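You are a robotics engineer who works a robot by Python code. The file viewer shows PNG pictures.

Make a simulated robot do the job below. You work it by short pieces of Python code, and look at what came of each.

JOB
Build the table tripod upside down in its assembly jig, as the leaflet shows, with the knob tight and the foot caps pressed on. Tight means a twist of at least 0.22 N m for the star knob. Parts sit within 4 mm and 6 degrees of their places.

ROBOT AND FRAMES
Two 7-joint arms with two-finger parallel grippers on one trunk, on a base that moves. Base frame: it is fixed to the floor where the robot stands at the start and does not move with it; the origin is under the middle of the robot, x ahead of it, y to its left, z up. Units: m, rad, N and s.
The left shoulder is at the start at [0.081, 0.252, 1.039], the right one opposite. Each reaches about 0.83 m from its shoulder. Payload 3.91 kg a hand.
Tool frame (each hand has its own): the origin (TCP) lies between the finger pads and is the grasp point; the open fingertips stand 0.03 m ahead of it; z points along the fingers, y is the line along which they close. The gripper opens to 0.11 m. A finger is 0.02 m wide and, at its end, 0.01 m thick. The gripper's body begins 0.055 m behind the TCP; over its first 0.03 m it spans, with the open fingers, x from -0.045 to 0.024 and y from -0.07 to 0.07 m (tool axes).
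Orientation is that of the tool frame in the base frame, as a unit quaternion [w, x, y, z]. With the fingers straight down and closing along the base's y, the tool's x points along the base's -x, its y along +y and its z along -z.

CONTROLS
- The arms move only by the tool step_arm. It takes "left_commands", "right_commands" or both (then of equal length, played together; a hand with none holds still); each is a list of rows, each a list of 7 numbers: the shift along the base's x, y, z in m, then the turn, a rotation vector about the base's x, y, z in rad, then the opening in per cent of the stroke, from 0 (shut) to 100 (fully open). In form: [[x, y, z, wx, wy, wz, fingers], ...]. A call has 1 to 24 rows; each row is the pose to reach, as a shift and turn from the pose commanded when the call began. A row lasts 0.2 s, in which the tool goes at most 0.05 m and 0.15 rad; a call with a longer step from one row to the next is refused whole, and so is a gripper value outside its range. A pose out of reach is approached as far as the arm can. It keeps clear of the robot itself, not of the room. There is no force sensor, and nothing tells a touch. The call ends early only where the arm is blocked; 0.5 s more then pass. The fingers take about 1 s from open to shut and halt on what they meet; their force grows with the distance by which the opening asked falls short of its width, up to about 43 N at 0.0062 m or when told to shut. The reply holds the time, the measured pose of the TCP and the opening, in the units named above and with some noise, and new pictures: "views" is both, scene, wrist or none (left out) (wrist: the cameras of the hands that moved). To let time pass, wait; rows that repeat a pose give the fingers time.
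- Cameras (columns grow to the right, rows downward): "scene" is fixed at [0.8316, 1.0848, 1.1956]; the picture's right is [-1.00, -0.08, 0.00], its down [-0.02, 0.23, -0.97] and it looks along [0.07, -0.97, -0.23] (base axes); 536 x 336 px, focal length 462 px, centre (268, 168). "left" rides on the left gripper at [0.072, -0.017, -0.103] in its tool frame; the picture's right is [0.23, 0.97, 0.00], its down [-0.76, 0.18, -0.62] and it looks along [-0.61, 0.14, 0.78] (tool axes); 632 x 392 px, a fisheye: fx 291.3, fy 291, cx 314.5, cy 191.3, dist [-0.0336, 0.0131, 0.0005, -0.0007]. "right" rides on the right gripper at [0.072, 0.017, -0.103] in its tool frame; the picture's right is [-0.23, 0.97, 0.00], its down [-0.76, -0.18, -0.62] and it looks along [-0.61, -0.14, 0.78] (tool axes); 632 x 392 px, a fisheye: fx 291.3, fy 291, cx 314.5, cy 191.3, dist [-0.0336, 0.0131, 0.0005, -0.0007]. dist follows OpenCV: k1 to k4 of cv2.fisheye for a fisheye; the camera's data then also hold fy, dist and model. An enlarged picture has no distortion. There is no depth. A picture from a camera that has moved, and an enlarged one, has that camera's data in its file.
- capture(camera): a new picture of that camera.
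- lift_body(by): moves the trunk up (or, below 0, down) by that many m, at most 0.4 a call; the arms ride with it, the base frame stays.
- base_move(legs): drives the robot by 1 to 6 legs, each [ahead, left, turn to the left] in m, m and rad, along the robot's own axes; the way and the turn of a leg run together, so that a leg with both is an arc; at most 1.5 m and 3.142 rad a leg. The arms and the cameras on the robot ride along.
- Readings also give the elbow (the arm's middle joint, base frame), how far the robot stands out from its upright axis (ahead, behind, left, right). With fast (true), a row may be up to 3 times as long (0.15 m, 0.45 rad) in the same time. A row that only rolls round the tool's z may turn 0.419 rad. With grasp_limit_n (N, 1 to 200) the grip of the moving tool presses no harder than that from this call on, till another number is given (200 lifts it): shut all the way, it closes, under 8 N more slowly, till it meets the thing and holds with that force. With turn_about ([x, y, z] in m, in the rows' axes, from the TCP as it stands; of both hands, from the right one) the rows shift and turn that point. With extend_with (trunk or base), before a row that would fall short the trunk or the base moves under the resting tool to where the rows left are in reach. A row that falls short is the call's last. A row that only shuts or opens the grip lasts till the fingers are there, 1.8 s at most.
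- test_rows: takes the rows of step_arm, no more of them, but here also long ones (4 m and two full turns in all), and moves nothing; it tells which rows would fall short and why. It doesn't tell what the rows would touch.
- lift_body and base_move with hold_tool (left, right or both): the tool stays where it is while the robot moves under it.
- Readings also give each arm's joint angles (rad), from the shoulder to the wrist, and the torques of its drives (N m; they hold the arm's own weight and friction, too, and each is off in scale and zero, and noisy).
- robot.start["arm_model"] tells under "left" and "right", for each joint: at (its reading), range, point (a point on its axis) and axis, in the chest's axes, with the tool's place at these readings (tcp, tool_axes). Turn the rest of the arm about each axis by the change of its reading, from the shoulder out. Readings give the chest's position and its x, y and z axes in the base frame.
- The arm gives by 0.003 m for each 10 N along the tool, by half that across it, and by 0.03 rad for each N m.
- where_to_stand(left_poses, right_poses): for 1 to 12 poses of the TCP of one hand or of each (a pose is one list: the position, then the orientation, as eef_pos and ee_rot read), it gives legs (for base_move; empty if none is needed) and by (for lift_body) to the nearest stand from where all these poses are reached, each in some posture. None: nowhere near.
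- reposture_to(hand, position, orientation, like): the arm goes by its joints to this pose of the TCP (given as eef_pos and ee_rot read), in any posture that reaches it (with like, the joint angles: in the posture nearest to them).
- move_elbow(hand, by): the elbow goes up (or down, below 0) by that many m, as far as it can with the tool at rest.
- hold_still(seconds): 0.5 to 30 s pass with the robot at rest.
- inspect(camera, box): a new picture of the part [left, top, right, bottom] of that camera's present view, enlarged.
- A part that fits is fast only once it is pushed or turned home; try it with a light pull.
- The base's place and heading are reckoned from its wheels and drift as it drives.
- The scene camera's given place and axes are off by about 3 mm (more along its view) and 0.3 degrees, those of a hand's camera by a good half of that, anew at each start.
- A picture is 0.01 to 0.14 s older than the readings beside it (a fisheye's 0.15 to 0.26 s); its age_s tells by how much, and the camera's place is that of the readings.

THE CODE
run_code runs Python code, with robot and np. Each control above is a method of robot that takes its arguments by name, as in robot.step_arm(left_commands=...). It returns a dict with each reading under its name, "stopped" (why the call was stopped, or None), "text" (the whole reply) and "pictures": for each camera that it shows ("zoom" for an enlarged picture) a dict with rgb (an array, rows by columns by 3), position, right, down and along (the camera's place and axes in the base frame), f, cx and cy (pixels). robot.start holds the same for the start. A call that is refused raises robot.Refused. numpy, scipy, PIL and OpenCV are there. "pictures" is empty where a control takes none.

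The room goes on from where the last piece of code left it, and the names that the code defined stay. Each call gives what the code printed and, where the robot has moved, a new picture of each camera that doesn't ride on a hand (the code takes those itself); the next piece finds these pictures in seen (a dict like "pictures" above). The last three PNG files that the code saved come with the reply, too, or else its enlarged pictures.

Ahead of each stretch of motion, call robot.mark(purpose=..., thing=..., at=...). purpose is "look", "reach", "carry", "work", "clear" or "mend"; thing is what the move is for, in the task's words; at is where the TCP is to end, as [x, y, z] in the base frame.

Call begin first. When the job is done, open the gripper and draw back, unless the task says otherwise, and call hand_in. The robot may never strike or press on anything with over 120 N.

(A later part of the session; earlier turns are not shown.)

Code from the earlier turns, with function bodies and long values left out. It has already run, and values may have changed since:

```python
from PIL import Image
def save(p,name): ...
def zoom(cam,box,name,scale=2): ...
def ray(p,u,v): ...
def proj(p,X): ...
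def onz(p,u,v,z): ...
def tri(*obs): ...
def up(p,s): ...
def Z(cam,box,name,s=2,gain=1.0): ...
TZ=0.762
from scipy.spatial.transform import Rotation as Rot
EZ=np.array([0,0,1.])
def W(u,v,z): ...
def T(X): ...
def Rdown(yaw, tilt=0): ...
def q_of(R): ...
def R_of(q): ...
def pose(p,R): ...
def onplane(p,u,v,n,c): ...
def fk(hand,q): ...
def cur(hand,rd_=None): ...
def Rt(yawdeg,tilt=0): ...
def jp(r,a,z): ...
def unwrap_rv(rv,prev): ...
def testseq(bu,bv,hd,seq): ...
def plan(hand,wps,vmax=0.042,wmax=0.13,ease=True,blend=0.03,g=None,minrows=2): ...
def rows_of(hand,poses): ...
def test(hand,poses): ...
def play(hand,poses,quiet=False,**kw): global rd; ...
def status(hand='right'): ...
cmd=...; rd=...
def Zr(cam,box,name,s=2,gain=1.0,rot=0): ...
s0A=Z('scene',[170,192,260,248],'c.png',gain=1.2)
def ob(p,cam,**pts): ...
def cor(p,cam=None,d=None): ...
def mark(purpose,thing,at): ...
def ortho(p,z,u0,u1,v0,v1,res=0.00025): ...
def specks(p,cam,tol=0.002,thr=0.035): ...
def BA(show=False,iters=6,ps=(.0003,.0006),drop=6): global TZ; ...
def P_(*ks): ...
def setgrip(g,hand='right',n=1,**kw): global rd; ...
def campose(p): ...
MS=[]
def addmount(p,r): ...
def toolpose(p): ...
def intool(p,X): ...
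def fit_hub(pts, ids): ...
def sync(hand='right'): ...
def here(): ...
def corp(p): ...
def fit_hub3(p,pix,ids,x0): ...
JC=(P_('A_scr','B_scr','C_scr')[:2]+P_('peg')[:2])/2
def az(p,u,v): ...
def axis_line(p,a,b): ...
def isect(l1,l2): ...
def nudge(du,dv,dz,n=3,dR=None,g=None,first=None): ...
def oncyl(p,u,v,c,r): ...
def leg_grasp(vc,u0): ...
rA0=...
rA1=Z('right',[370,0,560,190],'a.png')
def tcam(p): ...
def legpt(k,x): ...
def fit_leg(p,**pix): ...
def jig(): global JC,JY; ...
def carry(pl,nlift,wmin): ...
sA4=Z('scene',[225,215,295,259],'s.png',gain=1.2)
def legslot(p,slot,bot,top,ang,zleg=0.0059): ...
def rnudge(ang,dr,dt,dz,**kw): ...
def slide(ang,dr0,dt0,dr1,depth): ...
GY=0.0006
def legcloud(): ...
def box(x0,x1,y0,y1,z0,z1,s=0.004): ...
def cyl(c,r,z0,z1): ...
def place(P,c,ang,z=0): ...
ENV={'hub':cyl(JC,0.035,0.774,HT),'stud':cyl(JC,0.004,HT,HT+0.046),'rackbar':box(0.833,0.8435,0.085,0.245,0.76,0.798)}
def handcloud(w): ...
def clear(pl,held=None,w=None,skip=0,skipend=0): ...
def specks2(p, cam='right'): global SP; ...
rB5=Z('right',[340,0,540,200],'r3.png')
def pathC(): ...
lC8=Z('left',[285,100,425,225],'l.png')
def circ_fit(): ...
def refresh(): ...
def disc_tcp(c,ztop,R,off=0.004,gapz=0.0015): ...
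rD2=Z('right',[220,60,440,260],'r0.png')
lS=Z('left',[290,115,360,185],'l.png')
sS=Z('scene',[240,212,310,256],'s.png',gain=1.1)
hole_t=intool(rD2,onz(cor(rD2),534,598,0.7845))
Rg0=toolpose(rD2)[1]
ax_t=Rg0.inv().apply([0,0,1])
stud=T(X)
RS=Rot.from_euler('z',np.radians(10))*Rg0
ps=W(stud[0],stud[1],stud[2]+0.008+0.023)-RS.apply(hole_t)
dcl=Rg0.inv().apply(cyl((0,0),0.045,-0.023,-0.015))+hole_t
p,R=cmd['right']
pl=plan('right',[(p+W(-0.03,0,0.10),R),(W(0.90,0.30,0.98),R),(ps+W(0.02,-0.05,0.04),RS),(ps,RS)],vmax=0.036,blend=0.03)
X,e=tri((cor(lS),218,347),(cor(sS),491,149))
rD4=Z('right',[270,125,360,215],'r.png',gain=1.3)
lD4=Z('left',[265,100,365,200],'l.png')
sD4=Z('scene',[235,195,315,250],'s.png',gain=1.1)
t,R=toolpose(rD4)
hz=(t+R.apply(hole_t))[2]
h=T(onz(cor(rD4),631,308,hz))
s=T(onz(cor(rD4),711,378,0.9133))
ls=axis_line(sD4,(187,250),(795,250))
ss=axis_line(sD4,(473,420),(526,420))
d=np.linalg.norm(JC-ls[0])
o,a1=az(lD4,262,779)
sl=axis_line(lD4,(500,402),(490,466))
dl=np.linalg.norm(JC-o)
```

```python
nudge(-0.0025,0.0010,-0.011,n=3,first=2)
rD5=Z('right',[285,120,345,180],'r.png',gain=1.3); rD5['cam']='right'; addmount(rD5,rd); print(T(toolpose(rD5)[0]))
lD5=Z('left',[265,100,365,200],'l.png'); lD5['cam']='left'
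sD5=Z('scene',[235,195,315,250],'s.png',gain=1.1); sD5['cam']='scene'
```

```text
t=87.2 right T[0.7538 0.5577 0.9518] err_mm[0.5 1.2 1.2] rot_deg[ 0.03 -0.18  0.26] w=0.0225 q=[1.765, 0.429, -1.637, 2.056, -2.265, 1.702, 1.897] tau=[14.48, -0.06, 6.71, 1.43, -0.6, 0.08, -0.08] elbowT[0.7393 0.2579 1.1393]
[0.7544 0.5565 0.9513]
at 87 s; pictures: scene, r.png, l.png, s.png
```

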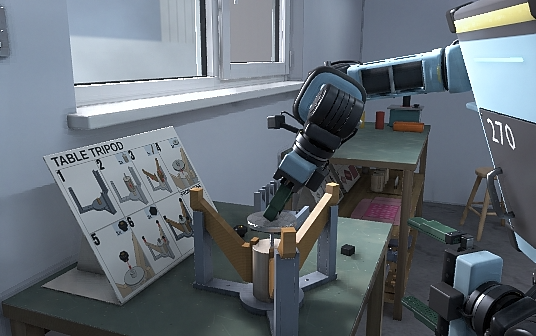

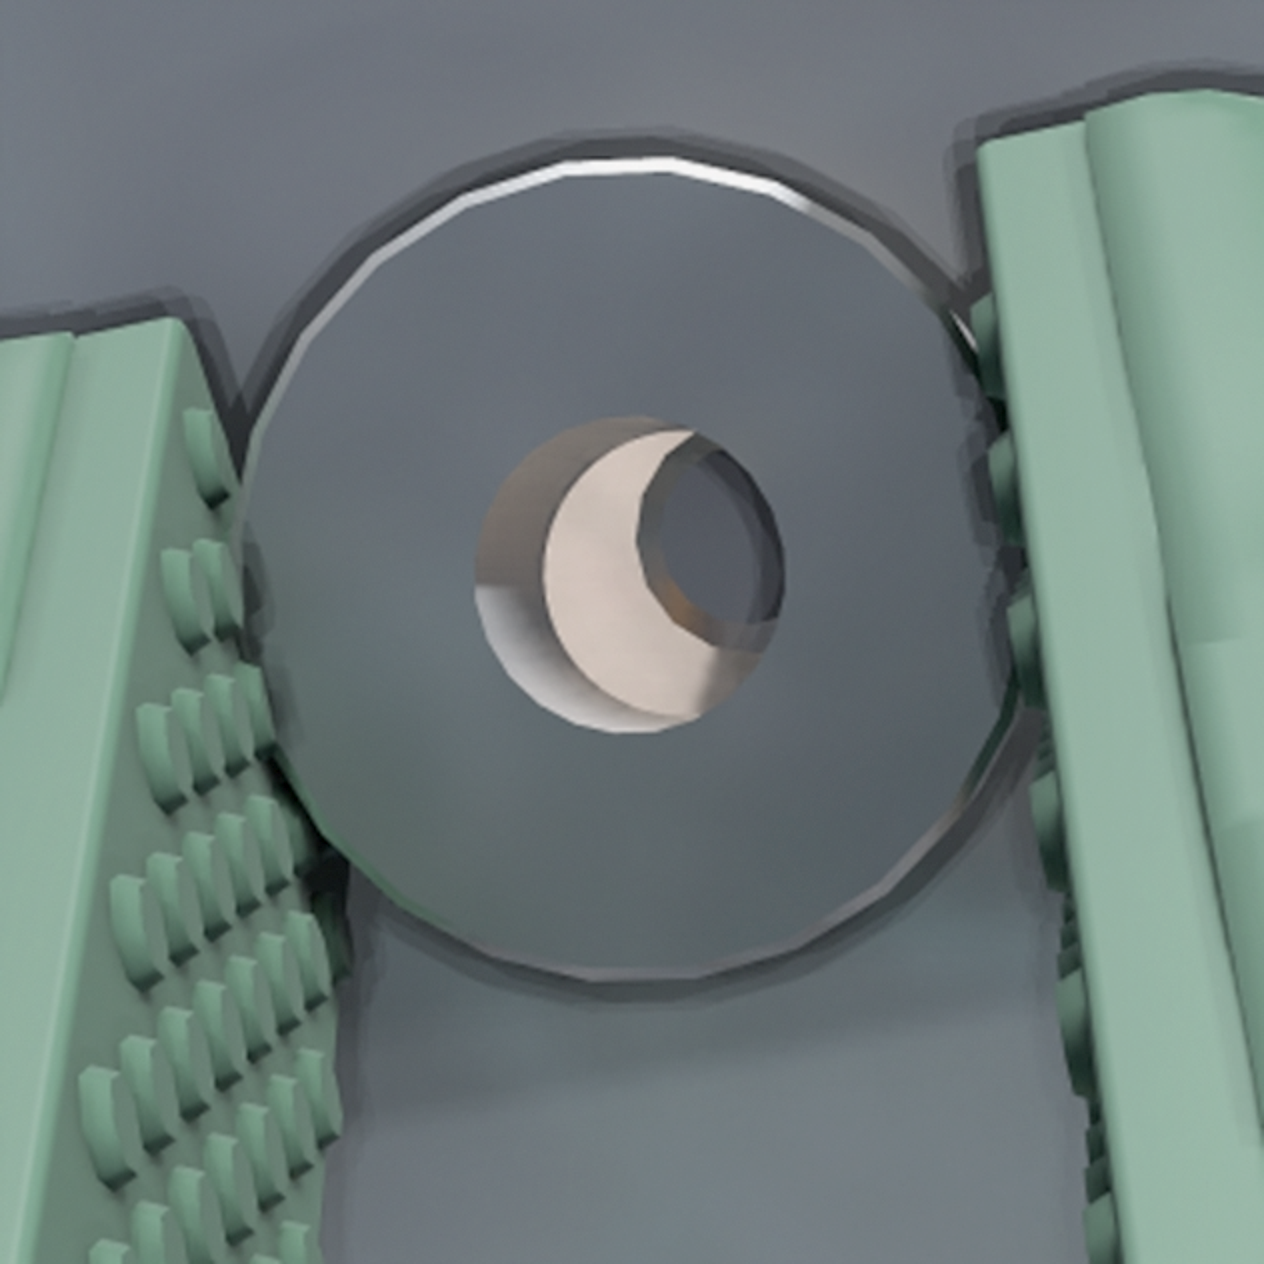

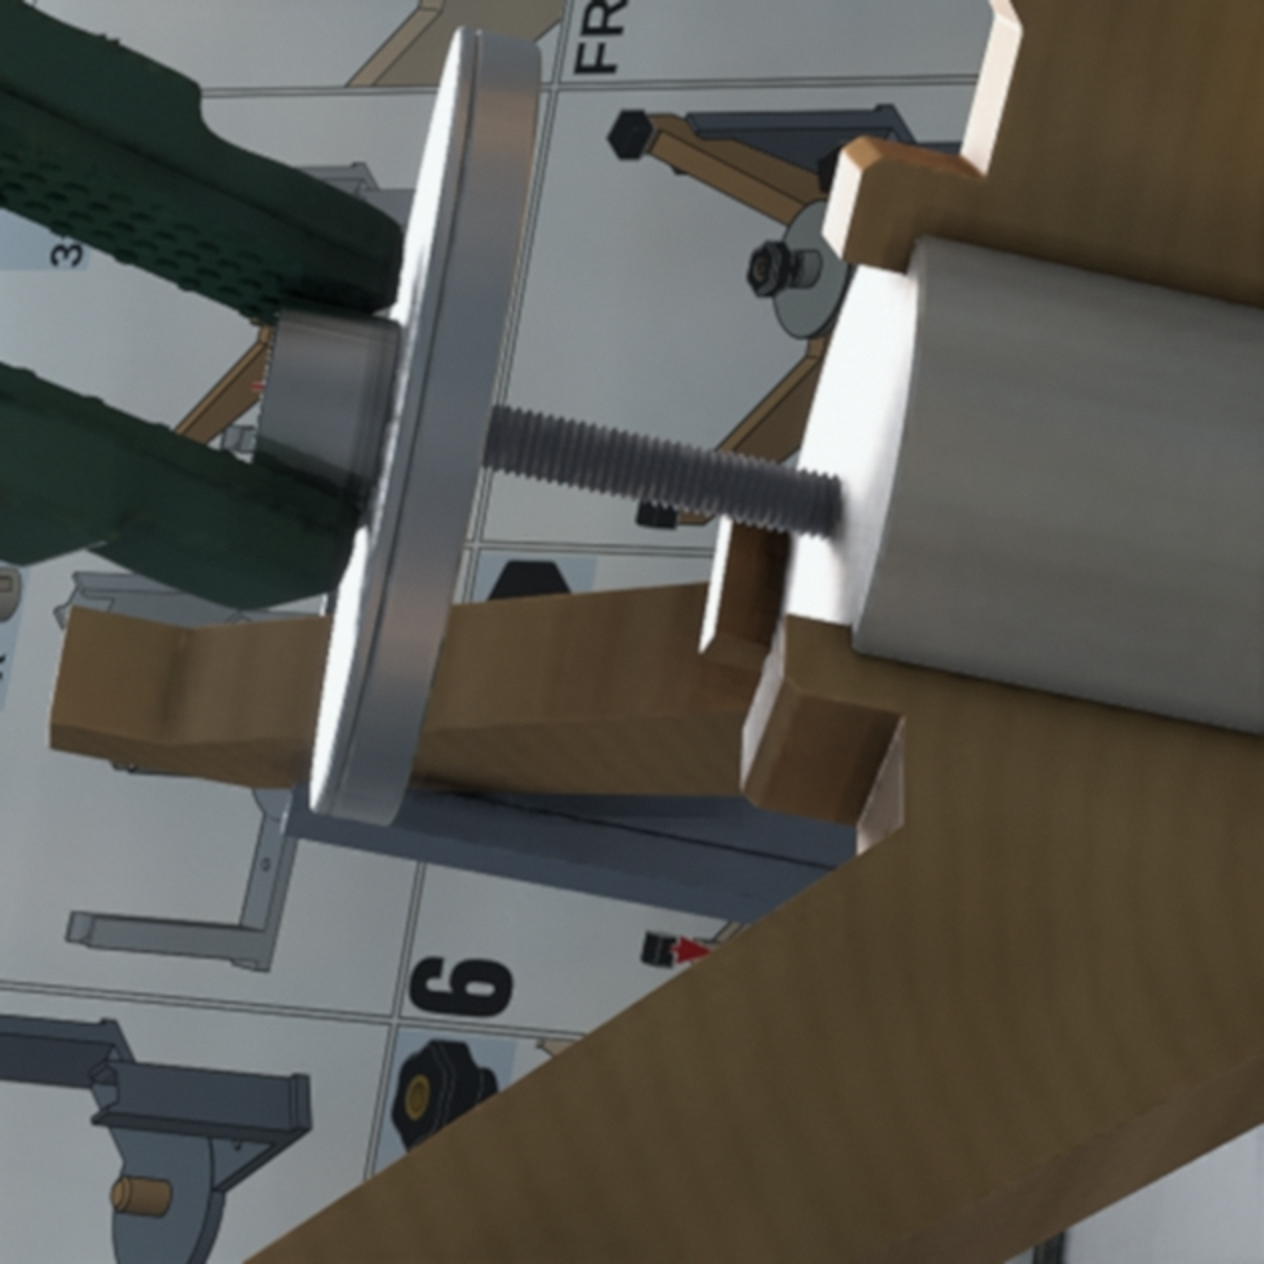

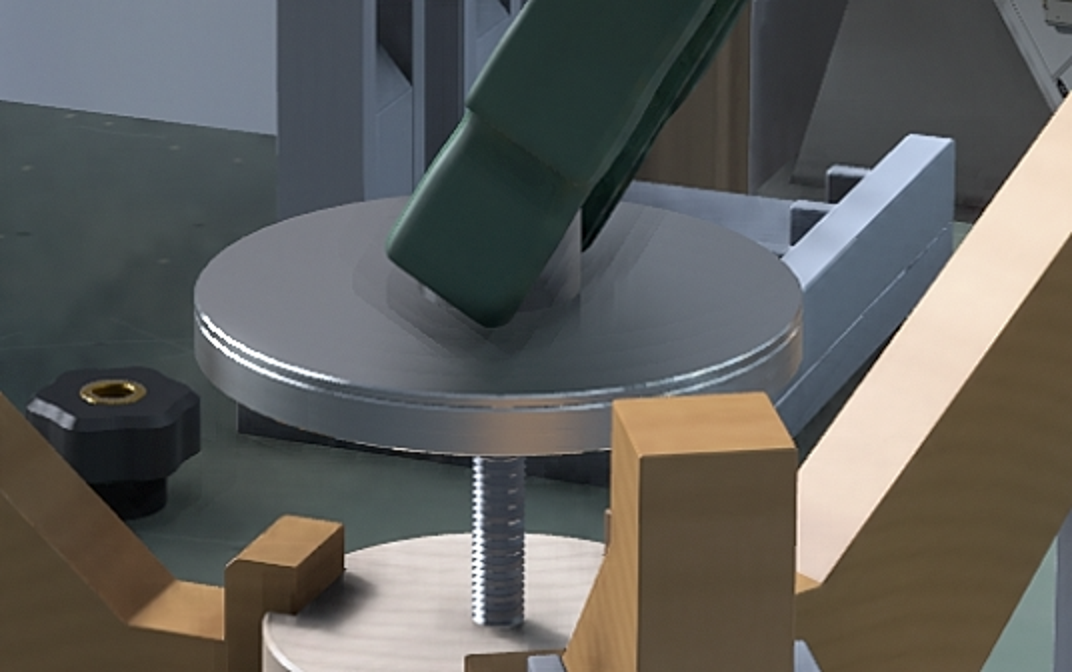

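```python
t,R=toolpose(rD5); hz=(t+R.apply(hole_t))[2]
h=T(onz(cor(rD5),630,575,hz)); hb=T(onz(cor(rD5),686,573,hz-0.0175)); s=T(onz(cor(rD5),756,533,0.9135)); print(h,hb,s,(s-h)[:2]*1e3,(s-hb)[:2]*1e3)
for dz in (0.015,0.0175,0.02): print(dz,np.linalg.norm(onz(cor(rD5),685,430,hz-dz)-onz(cor(rD5),685,716,hz-dz)),np.linalg.norm(onz(cor(rD5),630,416,hz)-onz(cor(rD5),630,733,hz)),T(onz(cor(rD5),686,573,hz-dz))-h)
a=isect(axis_line(lD5,(505,34),(355,820)),axis_line(sD5,(194,320),(803,320))); b=isect(axis_line(lD5,(540,411),(529,475)),axis_line(sD5,(473,480),(526,480))); print(a,b,(b[0]-a[0])*1e3)
```

```text
[0.7661 0.5563 0.9351] [0.7661 0.5564 0.9176] [0.767  0.5542 0.9135] [ 0.9749 -2.1001] [ 0.9334 -2.1819]
0.015 0.009191724905796488 0.009212236516645888 [-0.     -0.0002 -0.015 ]
0.0175 0.00934039321600799 0.009212236516645888 [ 0.      0.0001 -0.0175]
0.02 0.009489061526219488 0.009212236516645888 [ 0.0001  0.0003 -0.02  ]
(array([0.7667, 0.557 ]), [np.float64(0.044579712514650316), np.float64(0.044582978111200385)]) (array([0.767 , 0.5552]), [np.float64(0.0036572511036311903), np.float64(0.0039222327803334145)]) [ 0.3478 -1.7955]
at 87 s; pictures: none, as the robot has not moved
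```

```python
nudge(0.0005,-0.0017,-0.002,n=2,first=1)
rD6=Z('right',[285,120,345,180],'r.png',gain=1.3); rD6['cam']='right'; addmount(rD6,rd); print(T(toolpose(rD6)[0]))
```

```text
t=88.0 right T[0.7534 0.5545 0.9486] err_mm[-0.4 -0.2  0. ] rot_deg[-0.07 -0.09  0.12] w=0.0225 q=[1.759, 0.436, -1.639, 2.061, -2.271, 1.7, 1.899] tau=[14.16, 0.26, 6.51, 1.19, -0.66, 0.26, -0.02] elbowT[0.7373 0.2596 1.1347]
[0.7529 0.5545 0.9487]
at 88 s; pictures: scene, r.png
```

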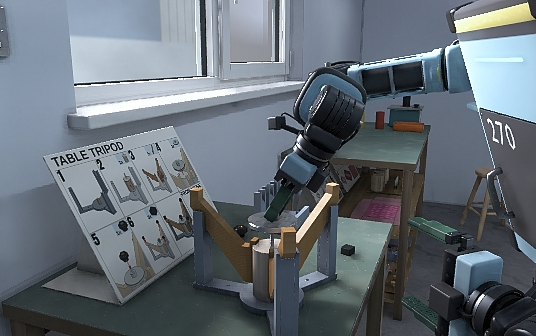

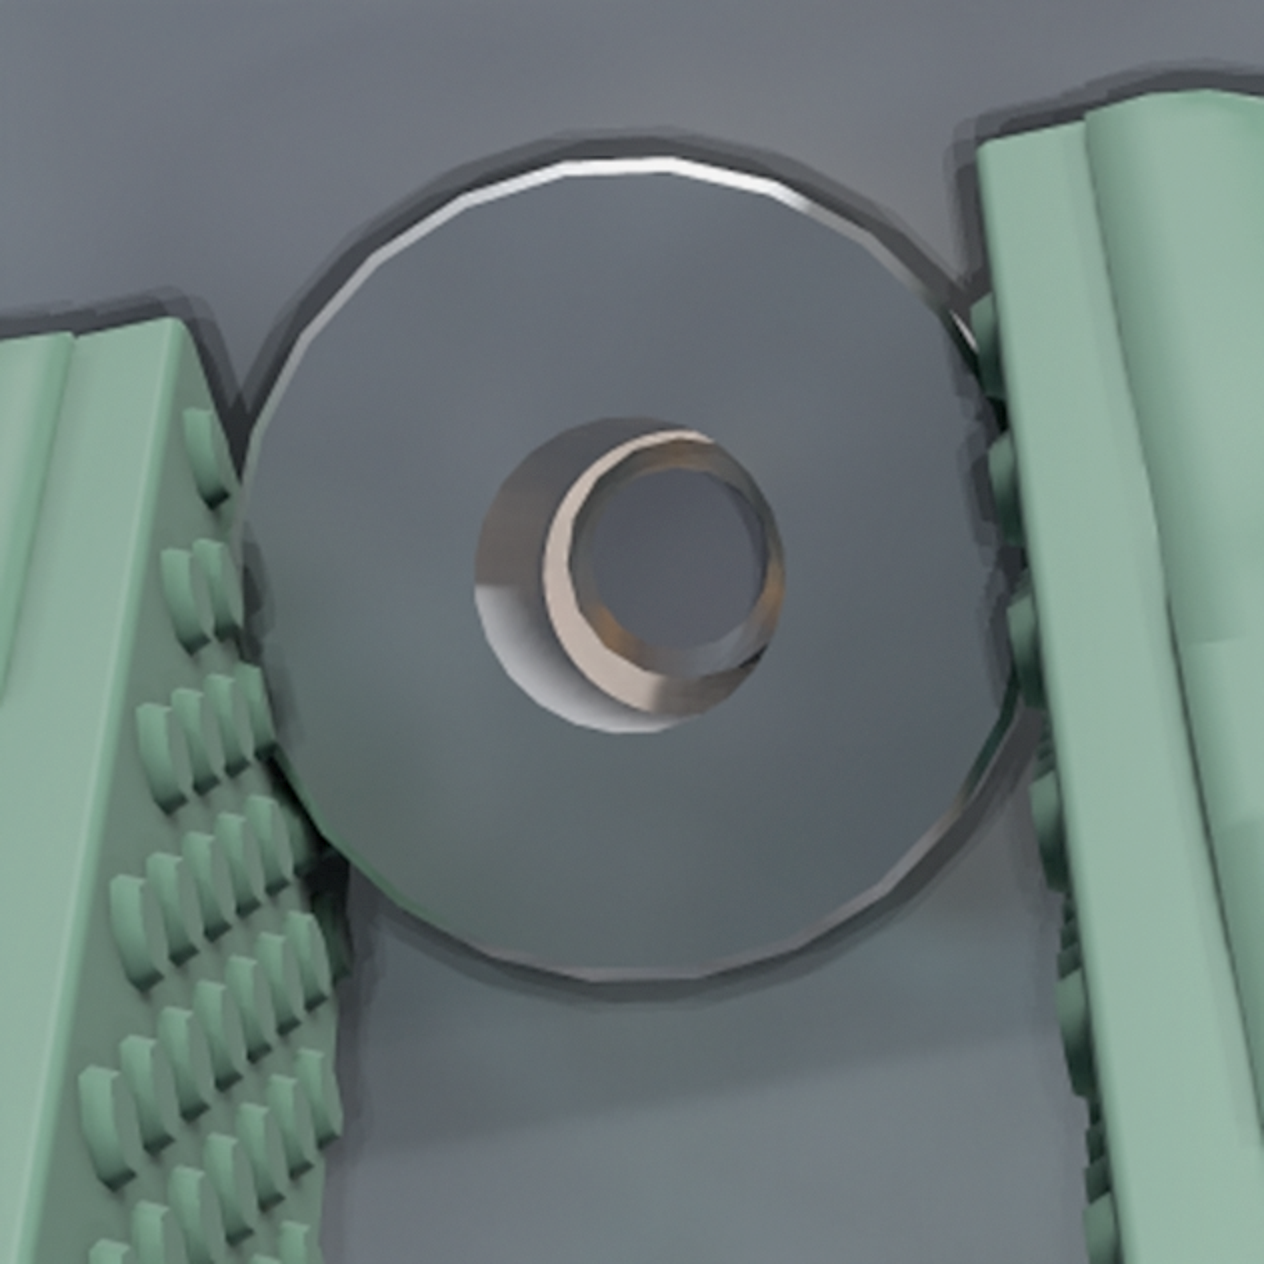

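```python
p,R=cmd['right']; dd=W(0.0004,0.0001,0)
play('right',[(p+dd-EZ*dz,R,0) for dz in (0.002,0.005,0.010,0.018,0.026,0.032,0.036,0.038)])
rD7=Z('right',[220,60,440,260],'r.png',gain=1.2); rD7['cam']='right'; addmount(rD7,rd); print(T(toolpose(rD7)[0]))
lD7=Z('left',[280,100,380,200],'l.png'); lD7['cam']='left'
sD7=Z('scene',[235,210,315,265],'s.png',gain=1.1); sD7['cam']='scene'
```

```text
t=90.1 right T[0.7548 0.5549 0.9108] err_mm[0.6 0.  0.2] rot_deg[-0.07 -0.09  0.12] w=0.0225 q=[1.705, 0.428, -1.702, 2.018, -2.349, 1.641, 1.915] tau=[13.56, -0.05, 6.39, 1.91, -0.7, 0.05, -0.01] elbowT[0.7355 0.2615 1.1166]
[0.7551 0.5545 0.9099]
at 90 s; pictures: scene, r.png, l.png, s.png
```

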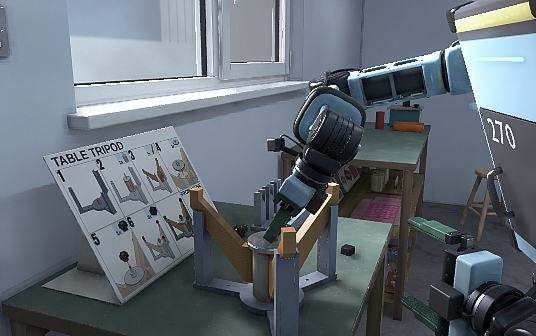

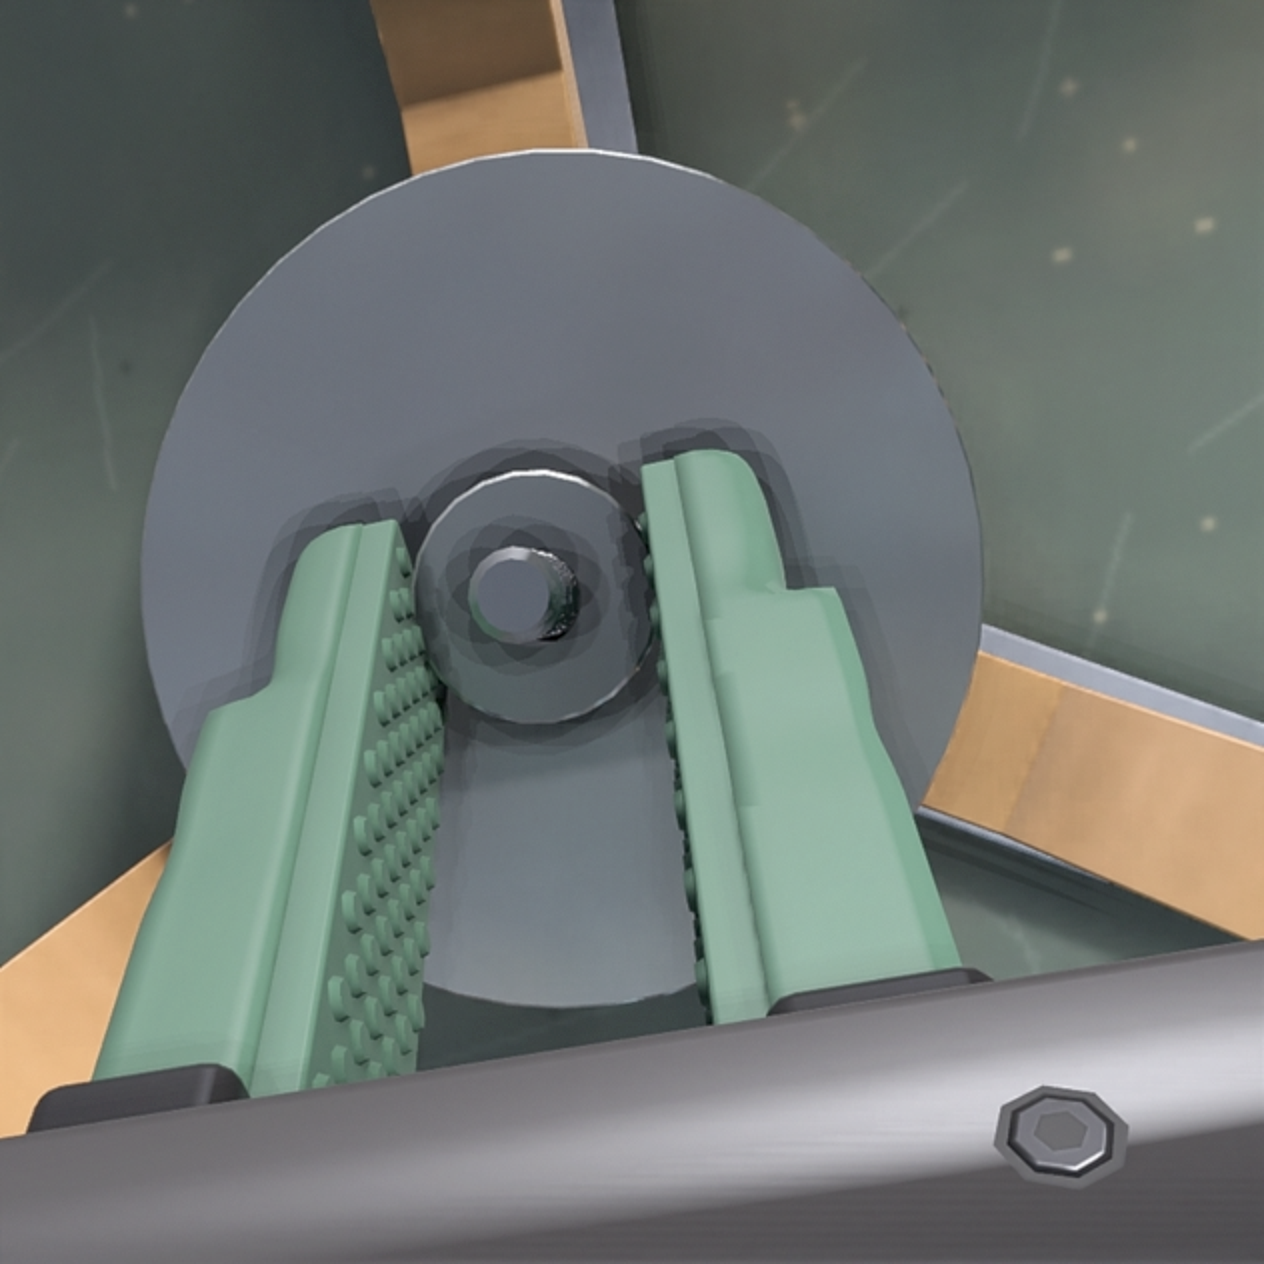

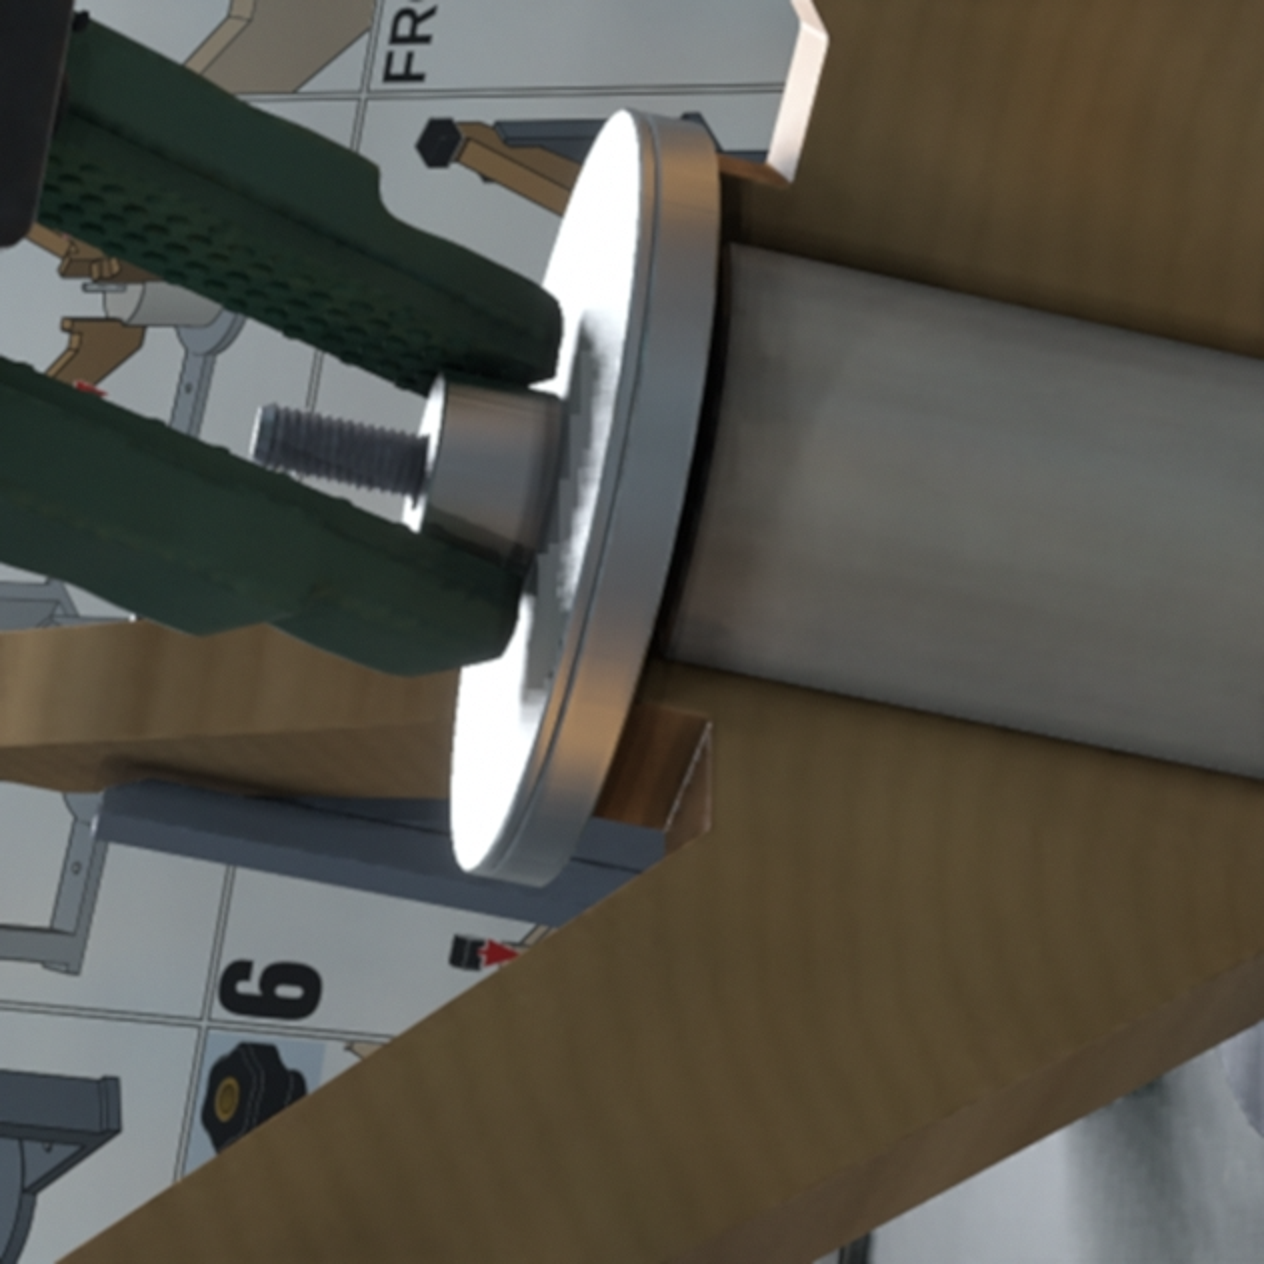

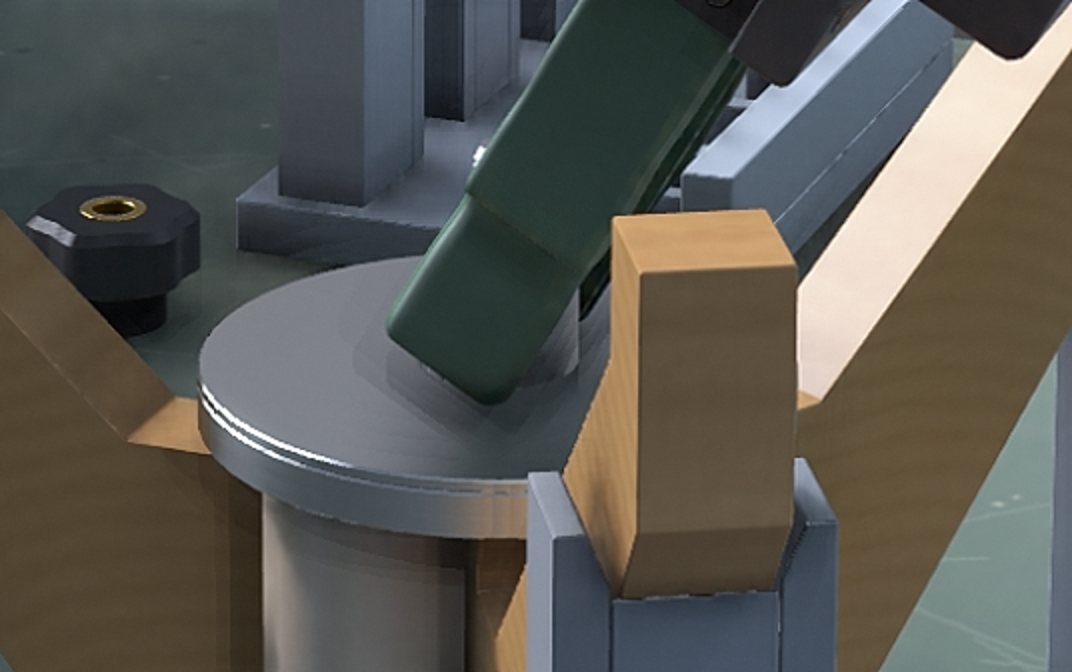

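```python
nudge(0,0,-0.002,n=1)
mark('clear','disc',cmd['right'][0]+[0,0,0.07])
setgrip(42)
lD8=Z('left',[280,100,380,200],'l.png'); lD8['cam']='left'
print('rim bottom z',oncyl(lD7,697,450,JC,0.045))
K=P_('knob'); print(K)
ims=[]
for p in (rB5,rA1,rA0):
    im,_=ortho(p,K[2],K[0]-0.03,K[0]+0.03,K[1]-0.03,K[1]+0.03,0.00015); ims.append((255*(im/255.)**0.6).astype(np.uint8))
Image.fromarray(np.hstack(ims)).save('k.png')
```

```text
t=90.6 right T[0.7548 0.5544 0.9078] err_mm[ 0.6 -0.4 -0.8] rot_deg[ 0.01 -0.07  0.26] w=0.0225 q=[1.702, 0.429, -1.705, 2.018, -2.354, 1.637, 1.913] tau=[14.26, 0.91, 6.16, 1.79, -0.6, 0.31, -0.09] elbowT[0.7327 0.2566 1.1181]
t=91.4 right T[0.7549 0.5543 0.9078] err_mm[ 0.7 -0.6 -0.8] rot_deg[ 0.01 -0.07  0.26] w=0.0465 q=[1.702, 0.431, -1.703, 2.018, -2.354, 1.637, 1.913] tau=[13.97, -1.29, 6.12, 1.67, -0.52, 0.2, 0.04] elbowT[0.7327 0.2566 1.1181]
rim bottom z [0.7225 0.5632 0.8715]
[0.9529 0.2885 0.7856]
at 91 s; pictures: scene, l.png, k.png
```

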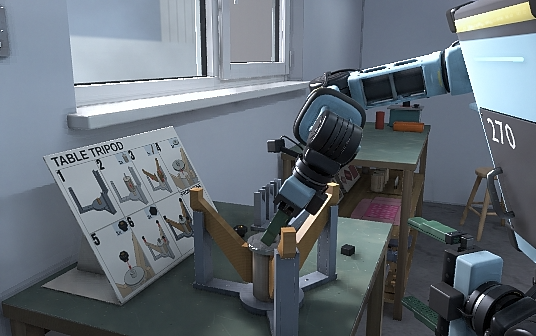

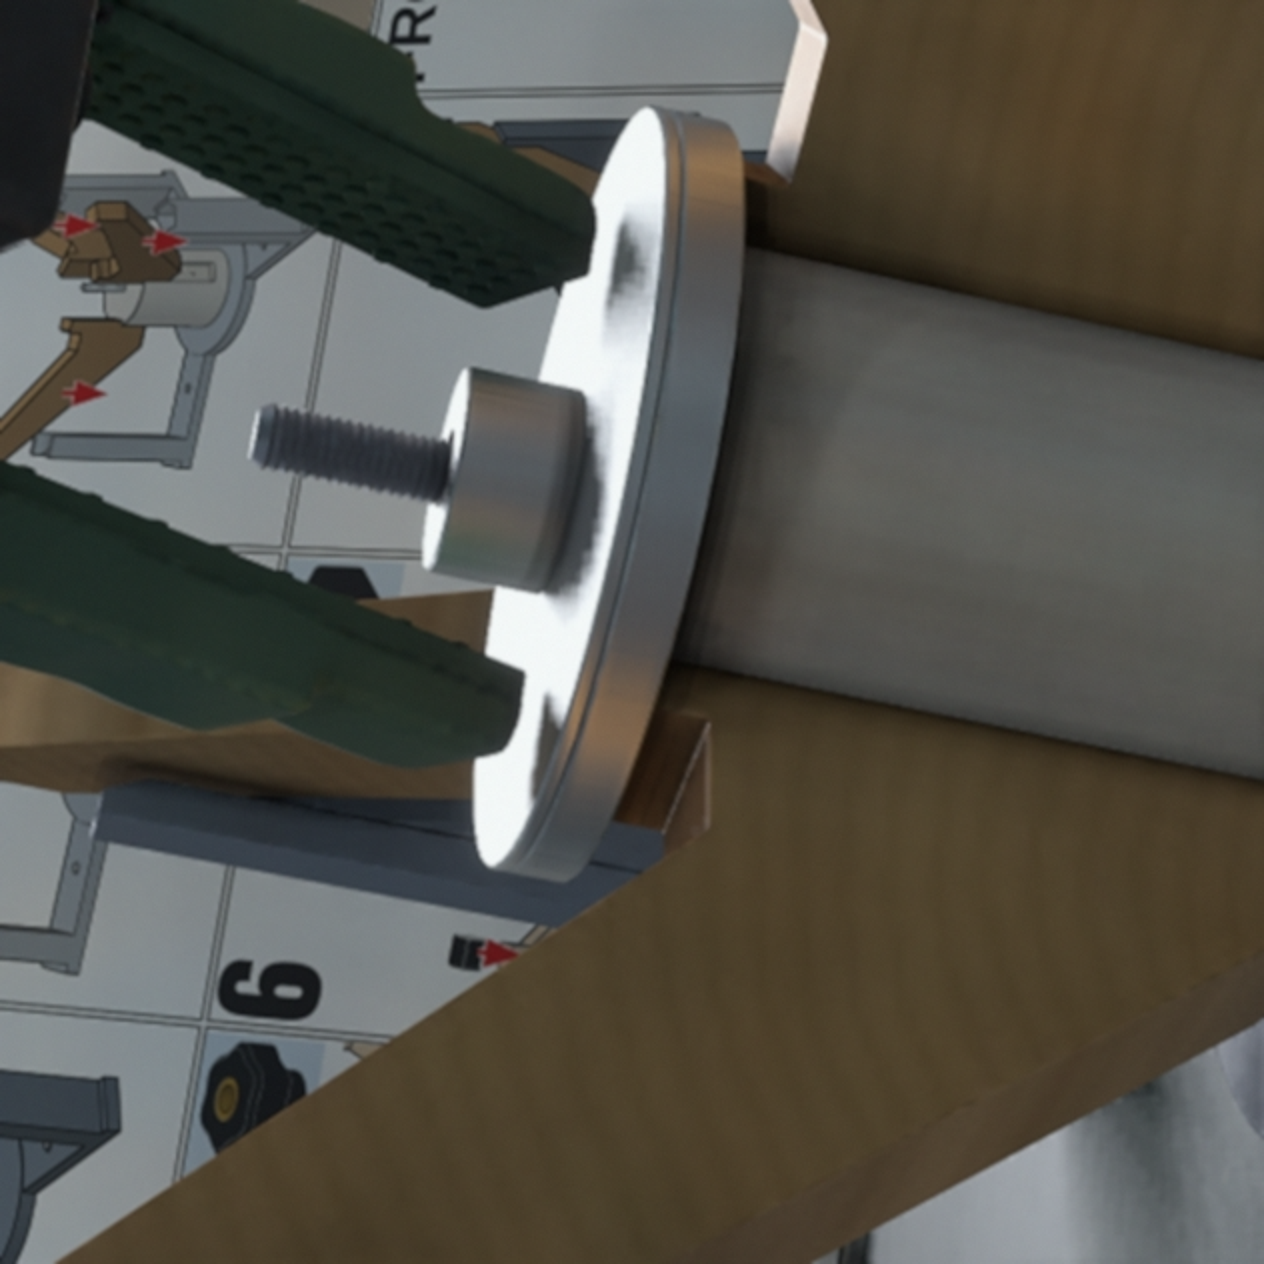

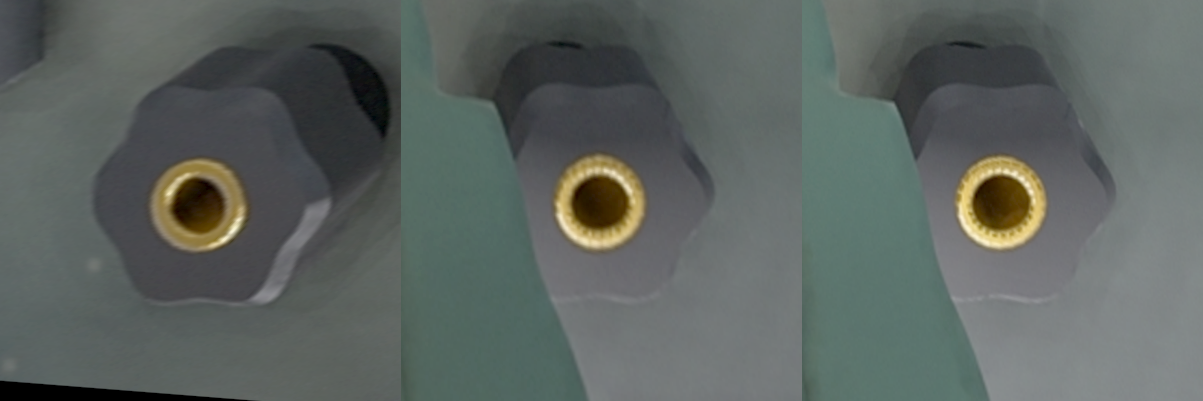

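```python
def handcloud(w):
    return np.vstack([box(-0.024,0.024,-0.07,0.07,-0.10,-0.055,0.005),box(-0.045,-0.024,-0.022,0.022,-0.10,-0.055,0.005),box(0.055,0.09,0.0,0.035,-0.125,-0.085,0.006)]+[box(-0.01,0.01,*sorted((s*w/2,s*(w/2+0.011))),0.005,0.03) for s in (-1,1)]+[box(-0.013,0.013,*sorted((s*w/2,s*(w/2+0.018))),-0.055,0.005) for s in (-1,1)])
for i,v in enumerate((0.2228,0.1645,0.1064)): ENV['rp%d'%i]=box(0.916,0.938,v-0.017,v+0.017,0.77,0.866)
ENV['disc']=np.vstack([cyl(JC,0.045,0.869,0.878),cyl(JC,0.012,0.878,0.8915)])
print('boss top',oncyl(lD8,462,470,JC,0.012),'plate top',oncyl(lD8,648,450,JC,0.045),'rim',oncyl(lD8,724,450,JC,0.045))
pcK=cor(s0A,'scene')
print('knob z', [oncyl(s0A,*uv,K[:2],r)[2] for uv,r in (((815,507),0.018),((838,544),0.0105),((815,461),0.018))])
ZK=0.8025
for yw in (-90.5,-30.5,-150.5):
    RK=Rt(yw); pk=W(K[0],K[1],ZK)-RK.apply([0,GY,0]); p,R=cmd['right']
    pl=plan('right',[(p+W(-0.005,0,0.075),R),(W(0.86,0.40,0.98),Rot.from_rotvec((RK*R.inv()).as_rotvec()*0.5)*R),(pk+[0,0,0.09],RK,48),(pk+[0,0,0.03],RK,48)],blend=0.03)
    print(yw,len(pl),test('right',pl+[(pk,RK,48)])[:100],clear(pl+[(pk,RK,48)],skip=1))
```

```text
boss top [0.7553 0.5588 0.8914] plate top [0.7227 0.5641 0.8765] rim [0.7224 0.5625 0.8686]
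knob z [np.float64(0.7728190426640529), np.float64(0.7617164194088591), np.float64(0.7830635973524616)]
-90.5 18 every row is in reach {'hub': (0.034, 2), 'stud': (0.018, 2), 'legB': (0.026, 2), 'legC': (0.026, 2), 'disc': (0.016, 2), 'rp0': (0.004, 19), 'leaflet': (0.015, 19)}
-30.5 25 every row is in reach {'hub': (0.035, 2), 'stud': (0.018, 2), 'legB': (0.027, 2), 'legC': (0.027, 2), 'disc': (0.017, 2), 'rp0': (0.0, 26), 'rp1': (0.034, 26), 'leaflet': (0.023, 26)}
-150.5 14 every row is in reach {'hub': (0.034, 2), 'stud': (0.018, 2), 'legB': (0.026, 2), 'legC': (0.026, 2), 'disc': (0.016, 2), 'rp0': (0.008, 15), 'leaflet': (0.023, 15)}
at 91 s; pictures: scene
```

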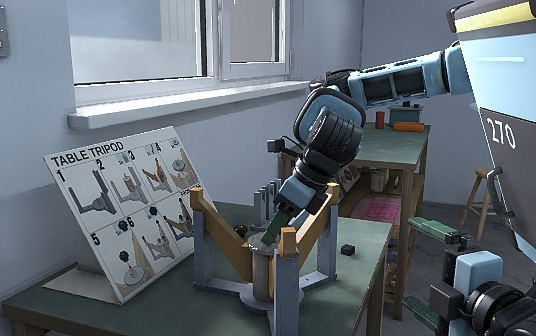

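```python
ZK=0.8035
RK=Rt(-150.5); pk=W(K[0],K[1],ZK)-RK.apply([0,GY,0]); p,R=cmd['right']
pl=plan('right',[(p+W(-0.005,0,0.075),R),(W(0.86,0.40,0.98),Rot.from_rotvec((RK*R.inv()).as_rotvec()*0.55)*R),(pk+[0,0,0.11],RK,48),(pk,RK,48)],vmax=0.038,blend=0.03)
cl=clear(pl,skip=1); print(len(pl),cl)
if min(v[0] for v in cl.values())>=0.007:
    mark('reach','star knob',pk); play('right',pl)
    rK0=Z('right',[250,80,390,220],'r.png',gain=1.5); rK0['cam']='right'; addmount(rK0,rd); print(T(toolpose(rK0)[0]))
    sK0=Z('scene',[205,195,285,250],'s.png',gain=1.3); sK0['cam']='scene'
```

```text
16 {'hub': (0.033, 2), 'stud': (0.018, 2), 'legB': (0.024, 2), 'legC': (0.024, 2), 'disc': (0.015, 2), 'rp0': (0.008, 16), 'leaflet': (0.024, 16)}
t=95.0 right T[0.9528 0.2883 0.8032] err_mm[ 0.2 -0.7 -0.3] rot_deg[ 0.09 -0.21  0.16] w=0.0524 q=[1.583, 0.773, -1.59, 1.087, -1.676, 1.216, 0.108] tau=[16.01, 3.45, 5.67, 0.91, -0.21, -0.2, 0.08] elbowT[0.702  0.1442 1.1007]
[0.9532 0.2882 0.8031]
at 95 s; pictures: scene, r.png, s.png
```

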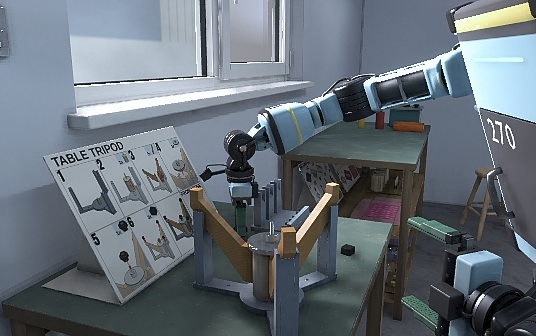

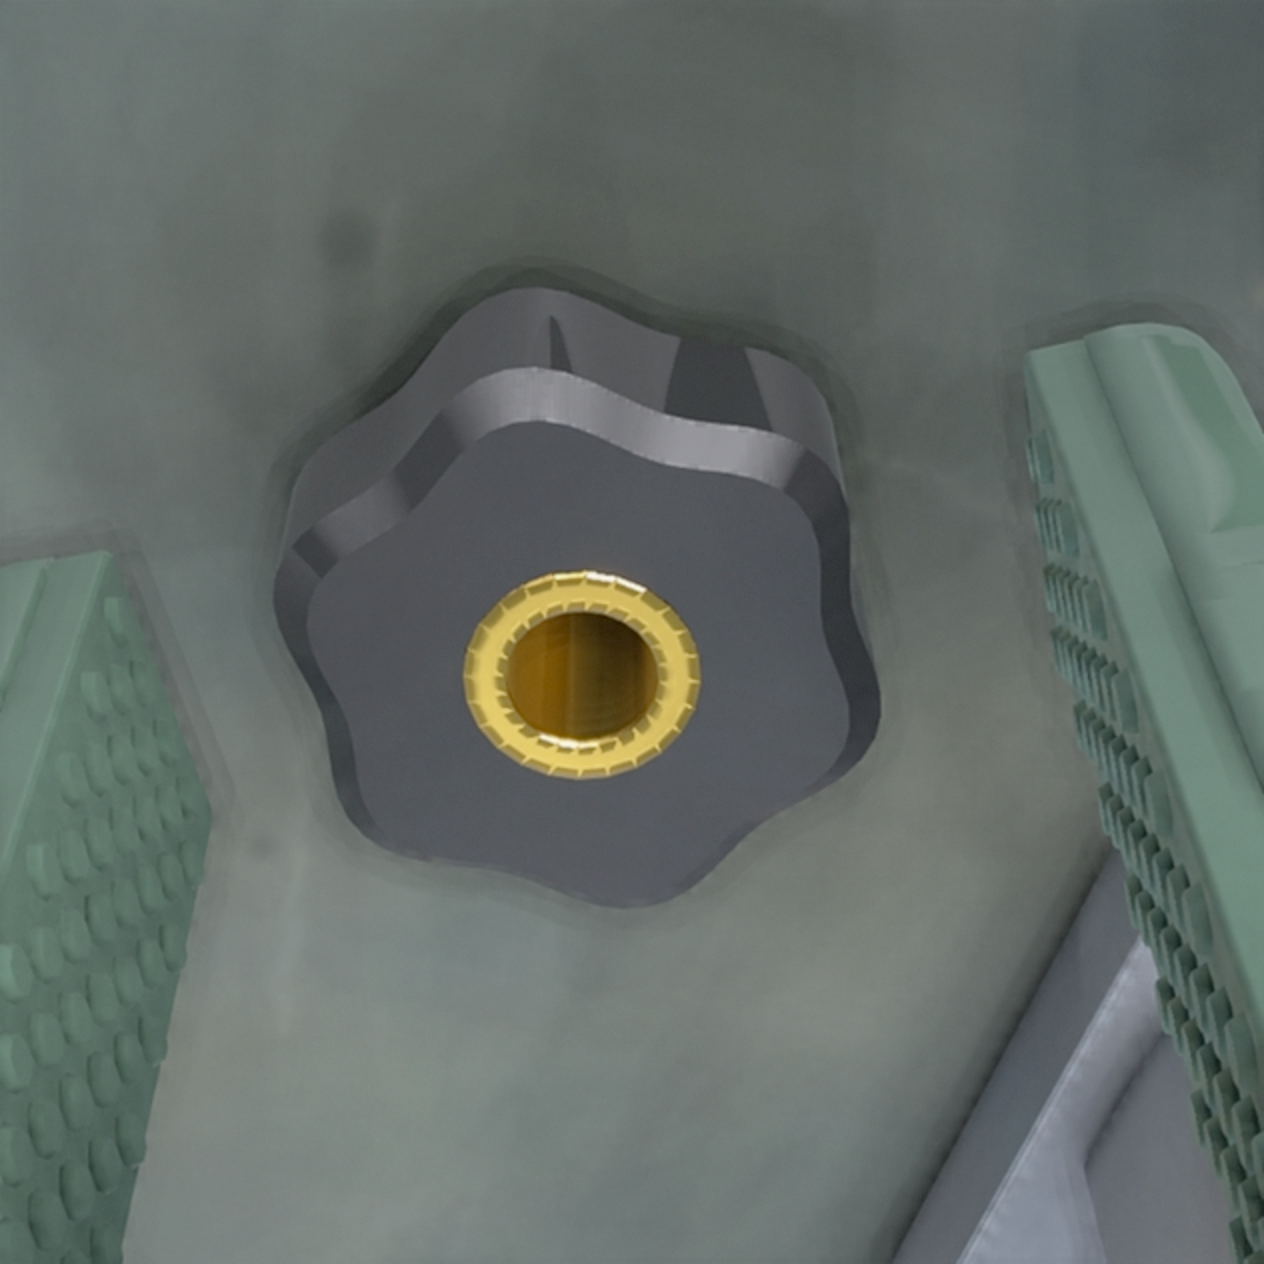

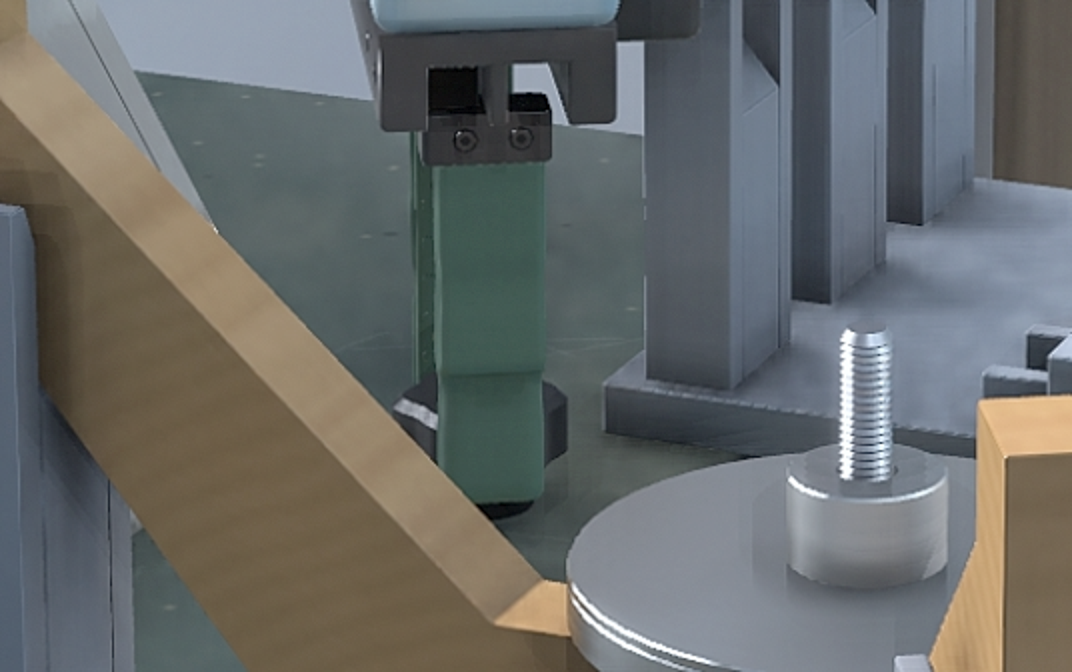

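```python
pc=tcam(rK0)
for z in (0.0165,0.0175,0.0185):
    c=onplane(pc,582,676,EZ,z); print(z,c,'ring d',np.linalg.norm(onplane(pc,464,676,EZ,z)-onplane(pc,701,676,EZ,z)))
lob=[onplane(pc,*uv,EZ,0.0178) for uv in ((528,421),(800,497),(846,745),(640,908),(372,838),(309,600))]
c=np.mean(lob,0); print(c,[round(float(np.degrees(np.arctan2(*(l-c)[1::-1]))),1) for l in lob],[round(float(np.linalg.norm(l-c)),4) for l in lob])
for uv in ((107,551),(1026,354)): print('tip',onplane(pc,*uv,EZ,0.03))
print('mount',np.mean([m[0] for m in MS],0),len(MS))
```

```text
0.0165 [0.001  0.     0.0165] ring d 0.013331992169059025
0.0175 [ 0.0004 -0.0001  0.0175] ring d 0.013444256573780611
0.0185 [-0.0001 -0.0002  0.0185] ring d 0.013556520978502191
[ 0.0002 -0.0002  0.0178] [2.6, 59.3, 119.4, -179.3, -118.4, -59.0] [0.0159, 0.0163, 0.016, 0.0166, 0.0167, 0.016]
tip [ 0.0081 -0.0278  0.03  ]
tip [0.0082 0.0277 0.03  ]
mount [ 0.0725  0.017  -0.1034] 30
at 95 s; pictures: none, as the robot has not moved
```

```python
setgrip(0)
rK1=Z('right',[250,80,390,220],'r0.png',gain=1.5); rK1['cam']='right'
t,Rm=toolpose(rK1); p,R=cmd['right']
KH=0.7856-TZ; kz=t[2]-0.7856; print(kz,KH)
kcl=cyl((0,0),0.018,kz,kz+KH)
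RJ=Rt(-30.5); pj=W(stud[0],stud[1],0.9143+0.008+KH+kz)
pl=plan('right',[(p+W(0,0.004,0.10),R),(W(0.86,0.42,0.97),Rt(-90)),(pj+W(0.005,-0.01,0.018),Rt(-36)),(pj,RJ)],vmax=0.036,wmax=0.14,blend=0.025)
cl=clear(pl,kcl,0.034); print(len(pl),cl)
if 0.029<rd['right_gripper_width']<0.036 and min(v[0] for v in cl.values())>=0.006 and 'every row' in test('right',pl):
    mark('carry','star knob',pj); play('right',pl)
    rK2=Z('right',[250,80,390,220],'r.png',gain=1.3); rK2['cam']='right'; addmount(rK2,rd); print(T(toolpose(rK2)[0]))
    lK2=Z('left',[275,110,345,180],'l.png',gain=1.3); lK2['cam']='left'
    sK2=Z('scene',[237,200,307,244],'s.png',gain=1.3); sK2['cam']='scene'
```

```text
t=95.8 right T[0.9528 0.2884 0.8032] err_mm[ 0.2 -0.6 -0.3] rot_deg[ 0.09 -0.21  0.16] w=0.0347 q=[1.583, 0.775, -1.59, 1.087, -1.676, 1.216, 0.108] tau=[16.25, 3.75, 5.16, 0.41, -0.23, -0.16, 0.05] elbowT[0.702  0.1442 1.1007]
0.017481039202435156 0.02415184406682147
20 {'rp0': (0.008, 1), 'leaflet': (0.03, 1), 'stud': (0.008, 20), 'disc': (0.031, 20)}
t=100.2 right T[0.7681 0.5551 0.9649] err_mm[ 0.7 -0.1  1. ] rot_deg[0.14 0.21 0.12] w=0.0347 q=[1.843, 0.466, -1.583, 1.751, -1.651, 1.534, -1.035] tau=[15.46, -0.64, 6.27, 0.36, -0.16, -0.23, -0.08] elbowT[0.7404 0.248  1.1685]
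[0.7677 0.5544 0.9649]
at 100 s; pictures: scene, r.png, l.png, s.png
```

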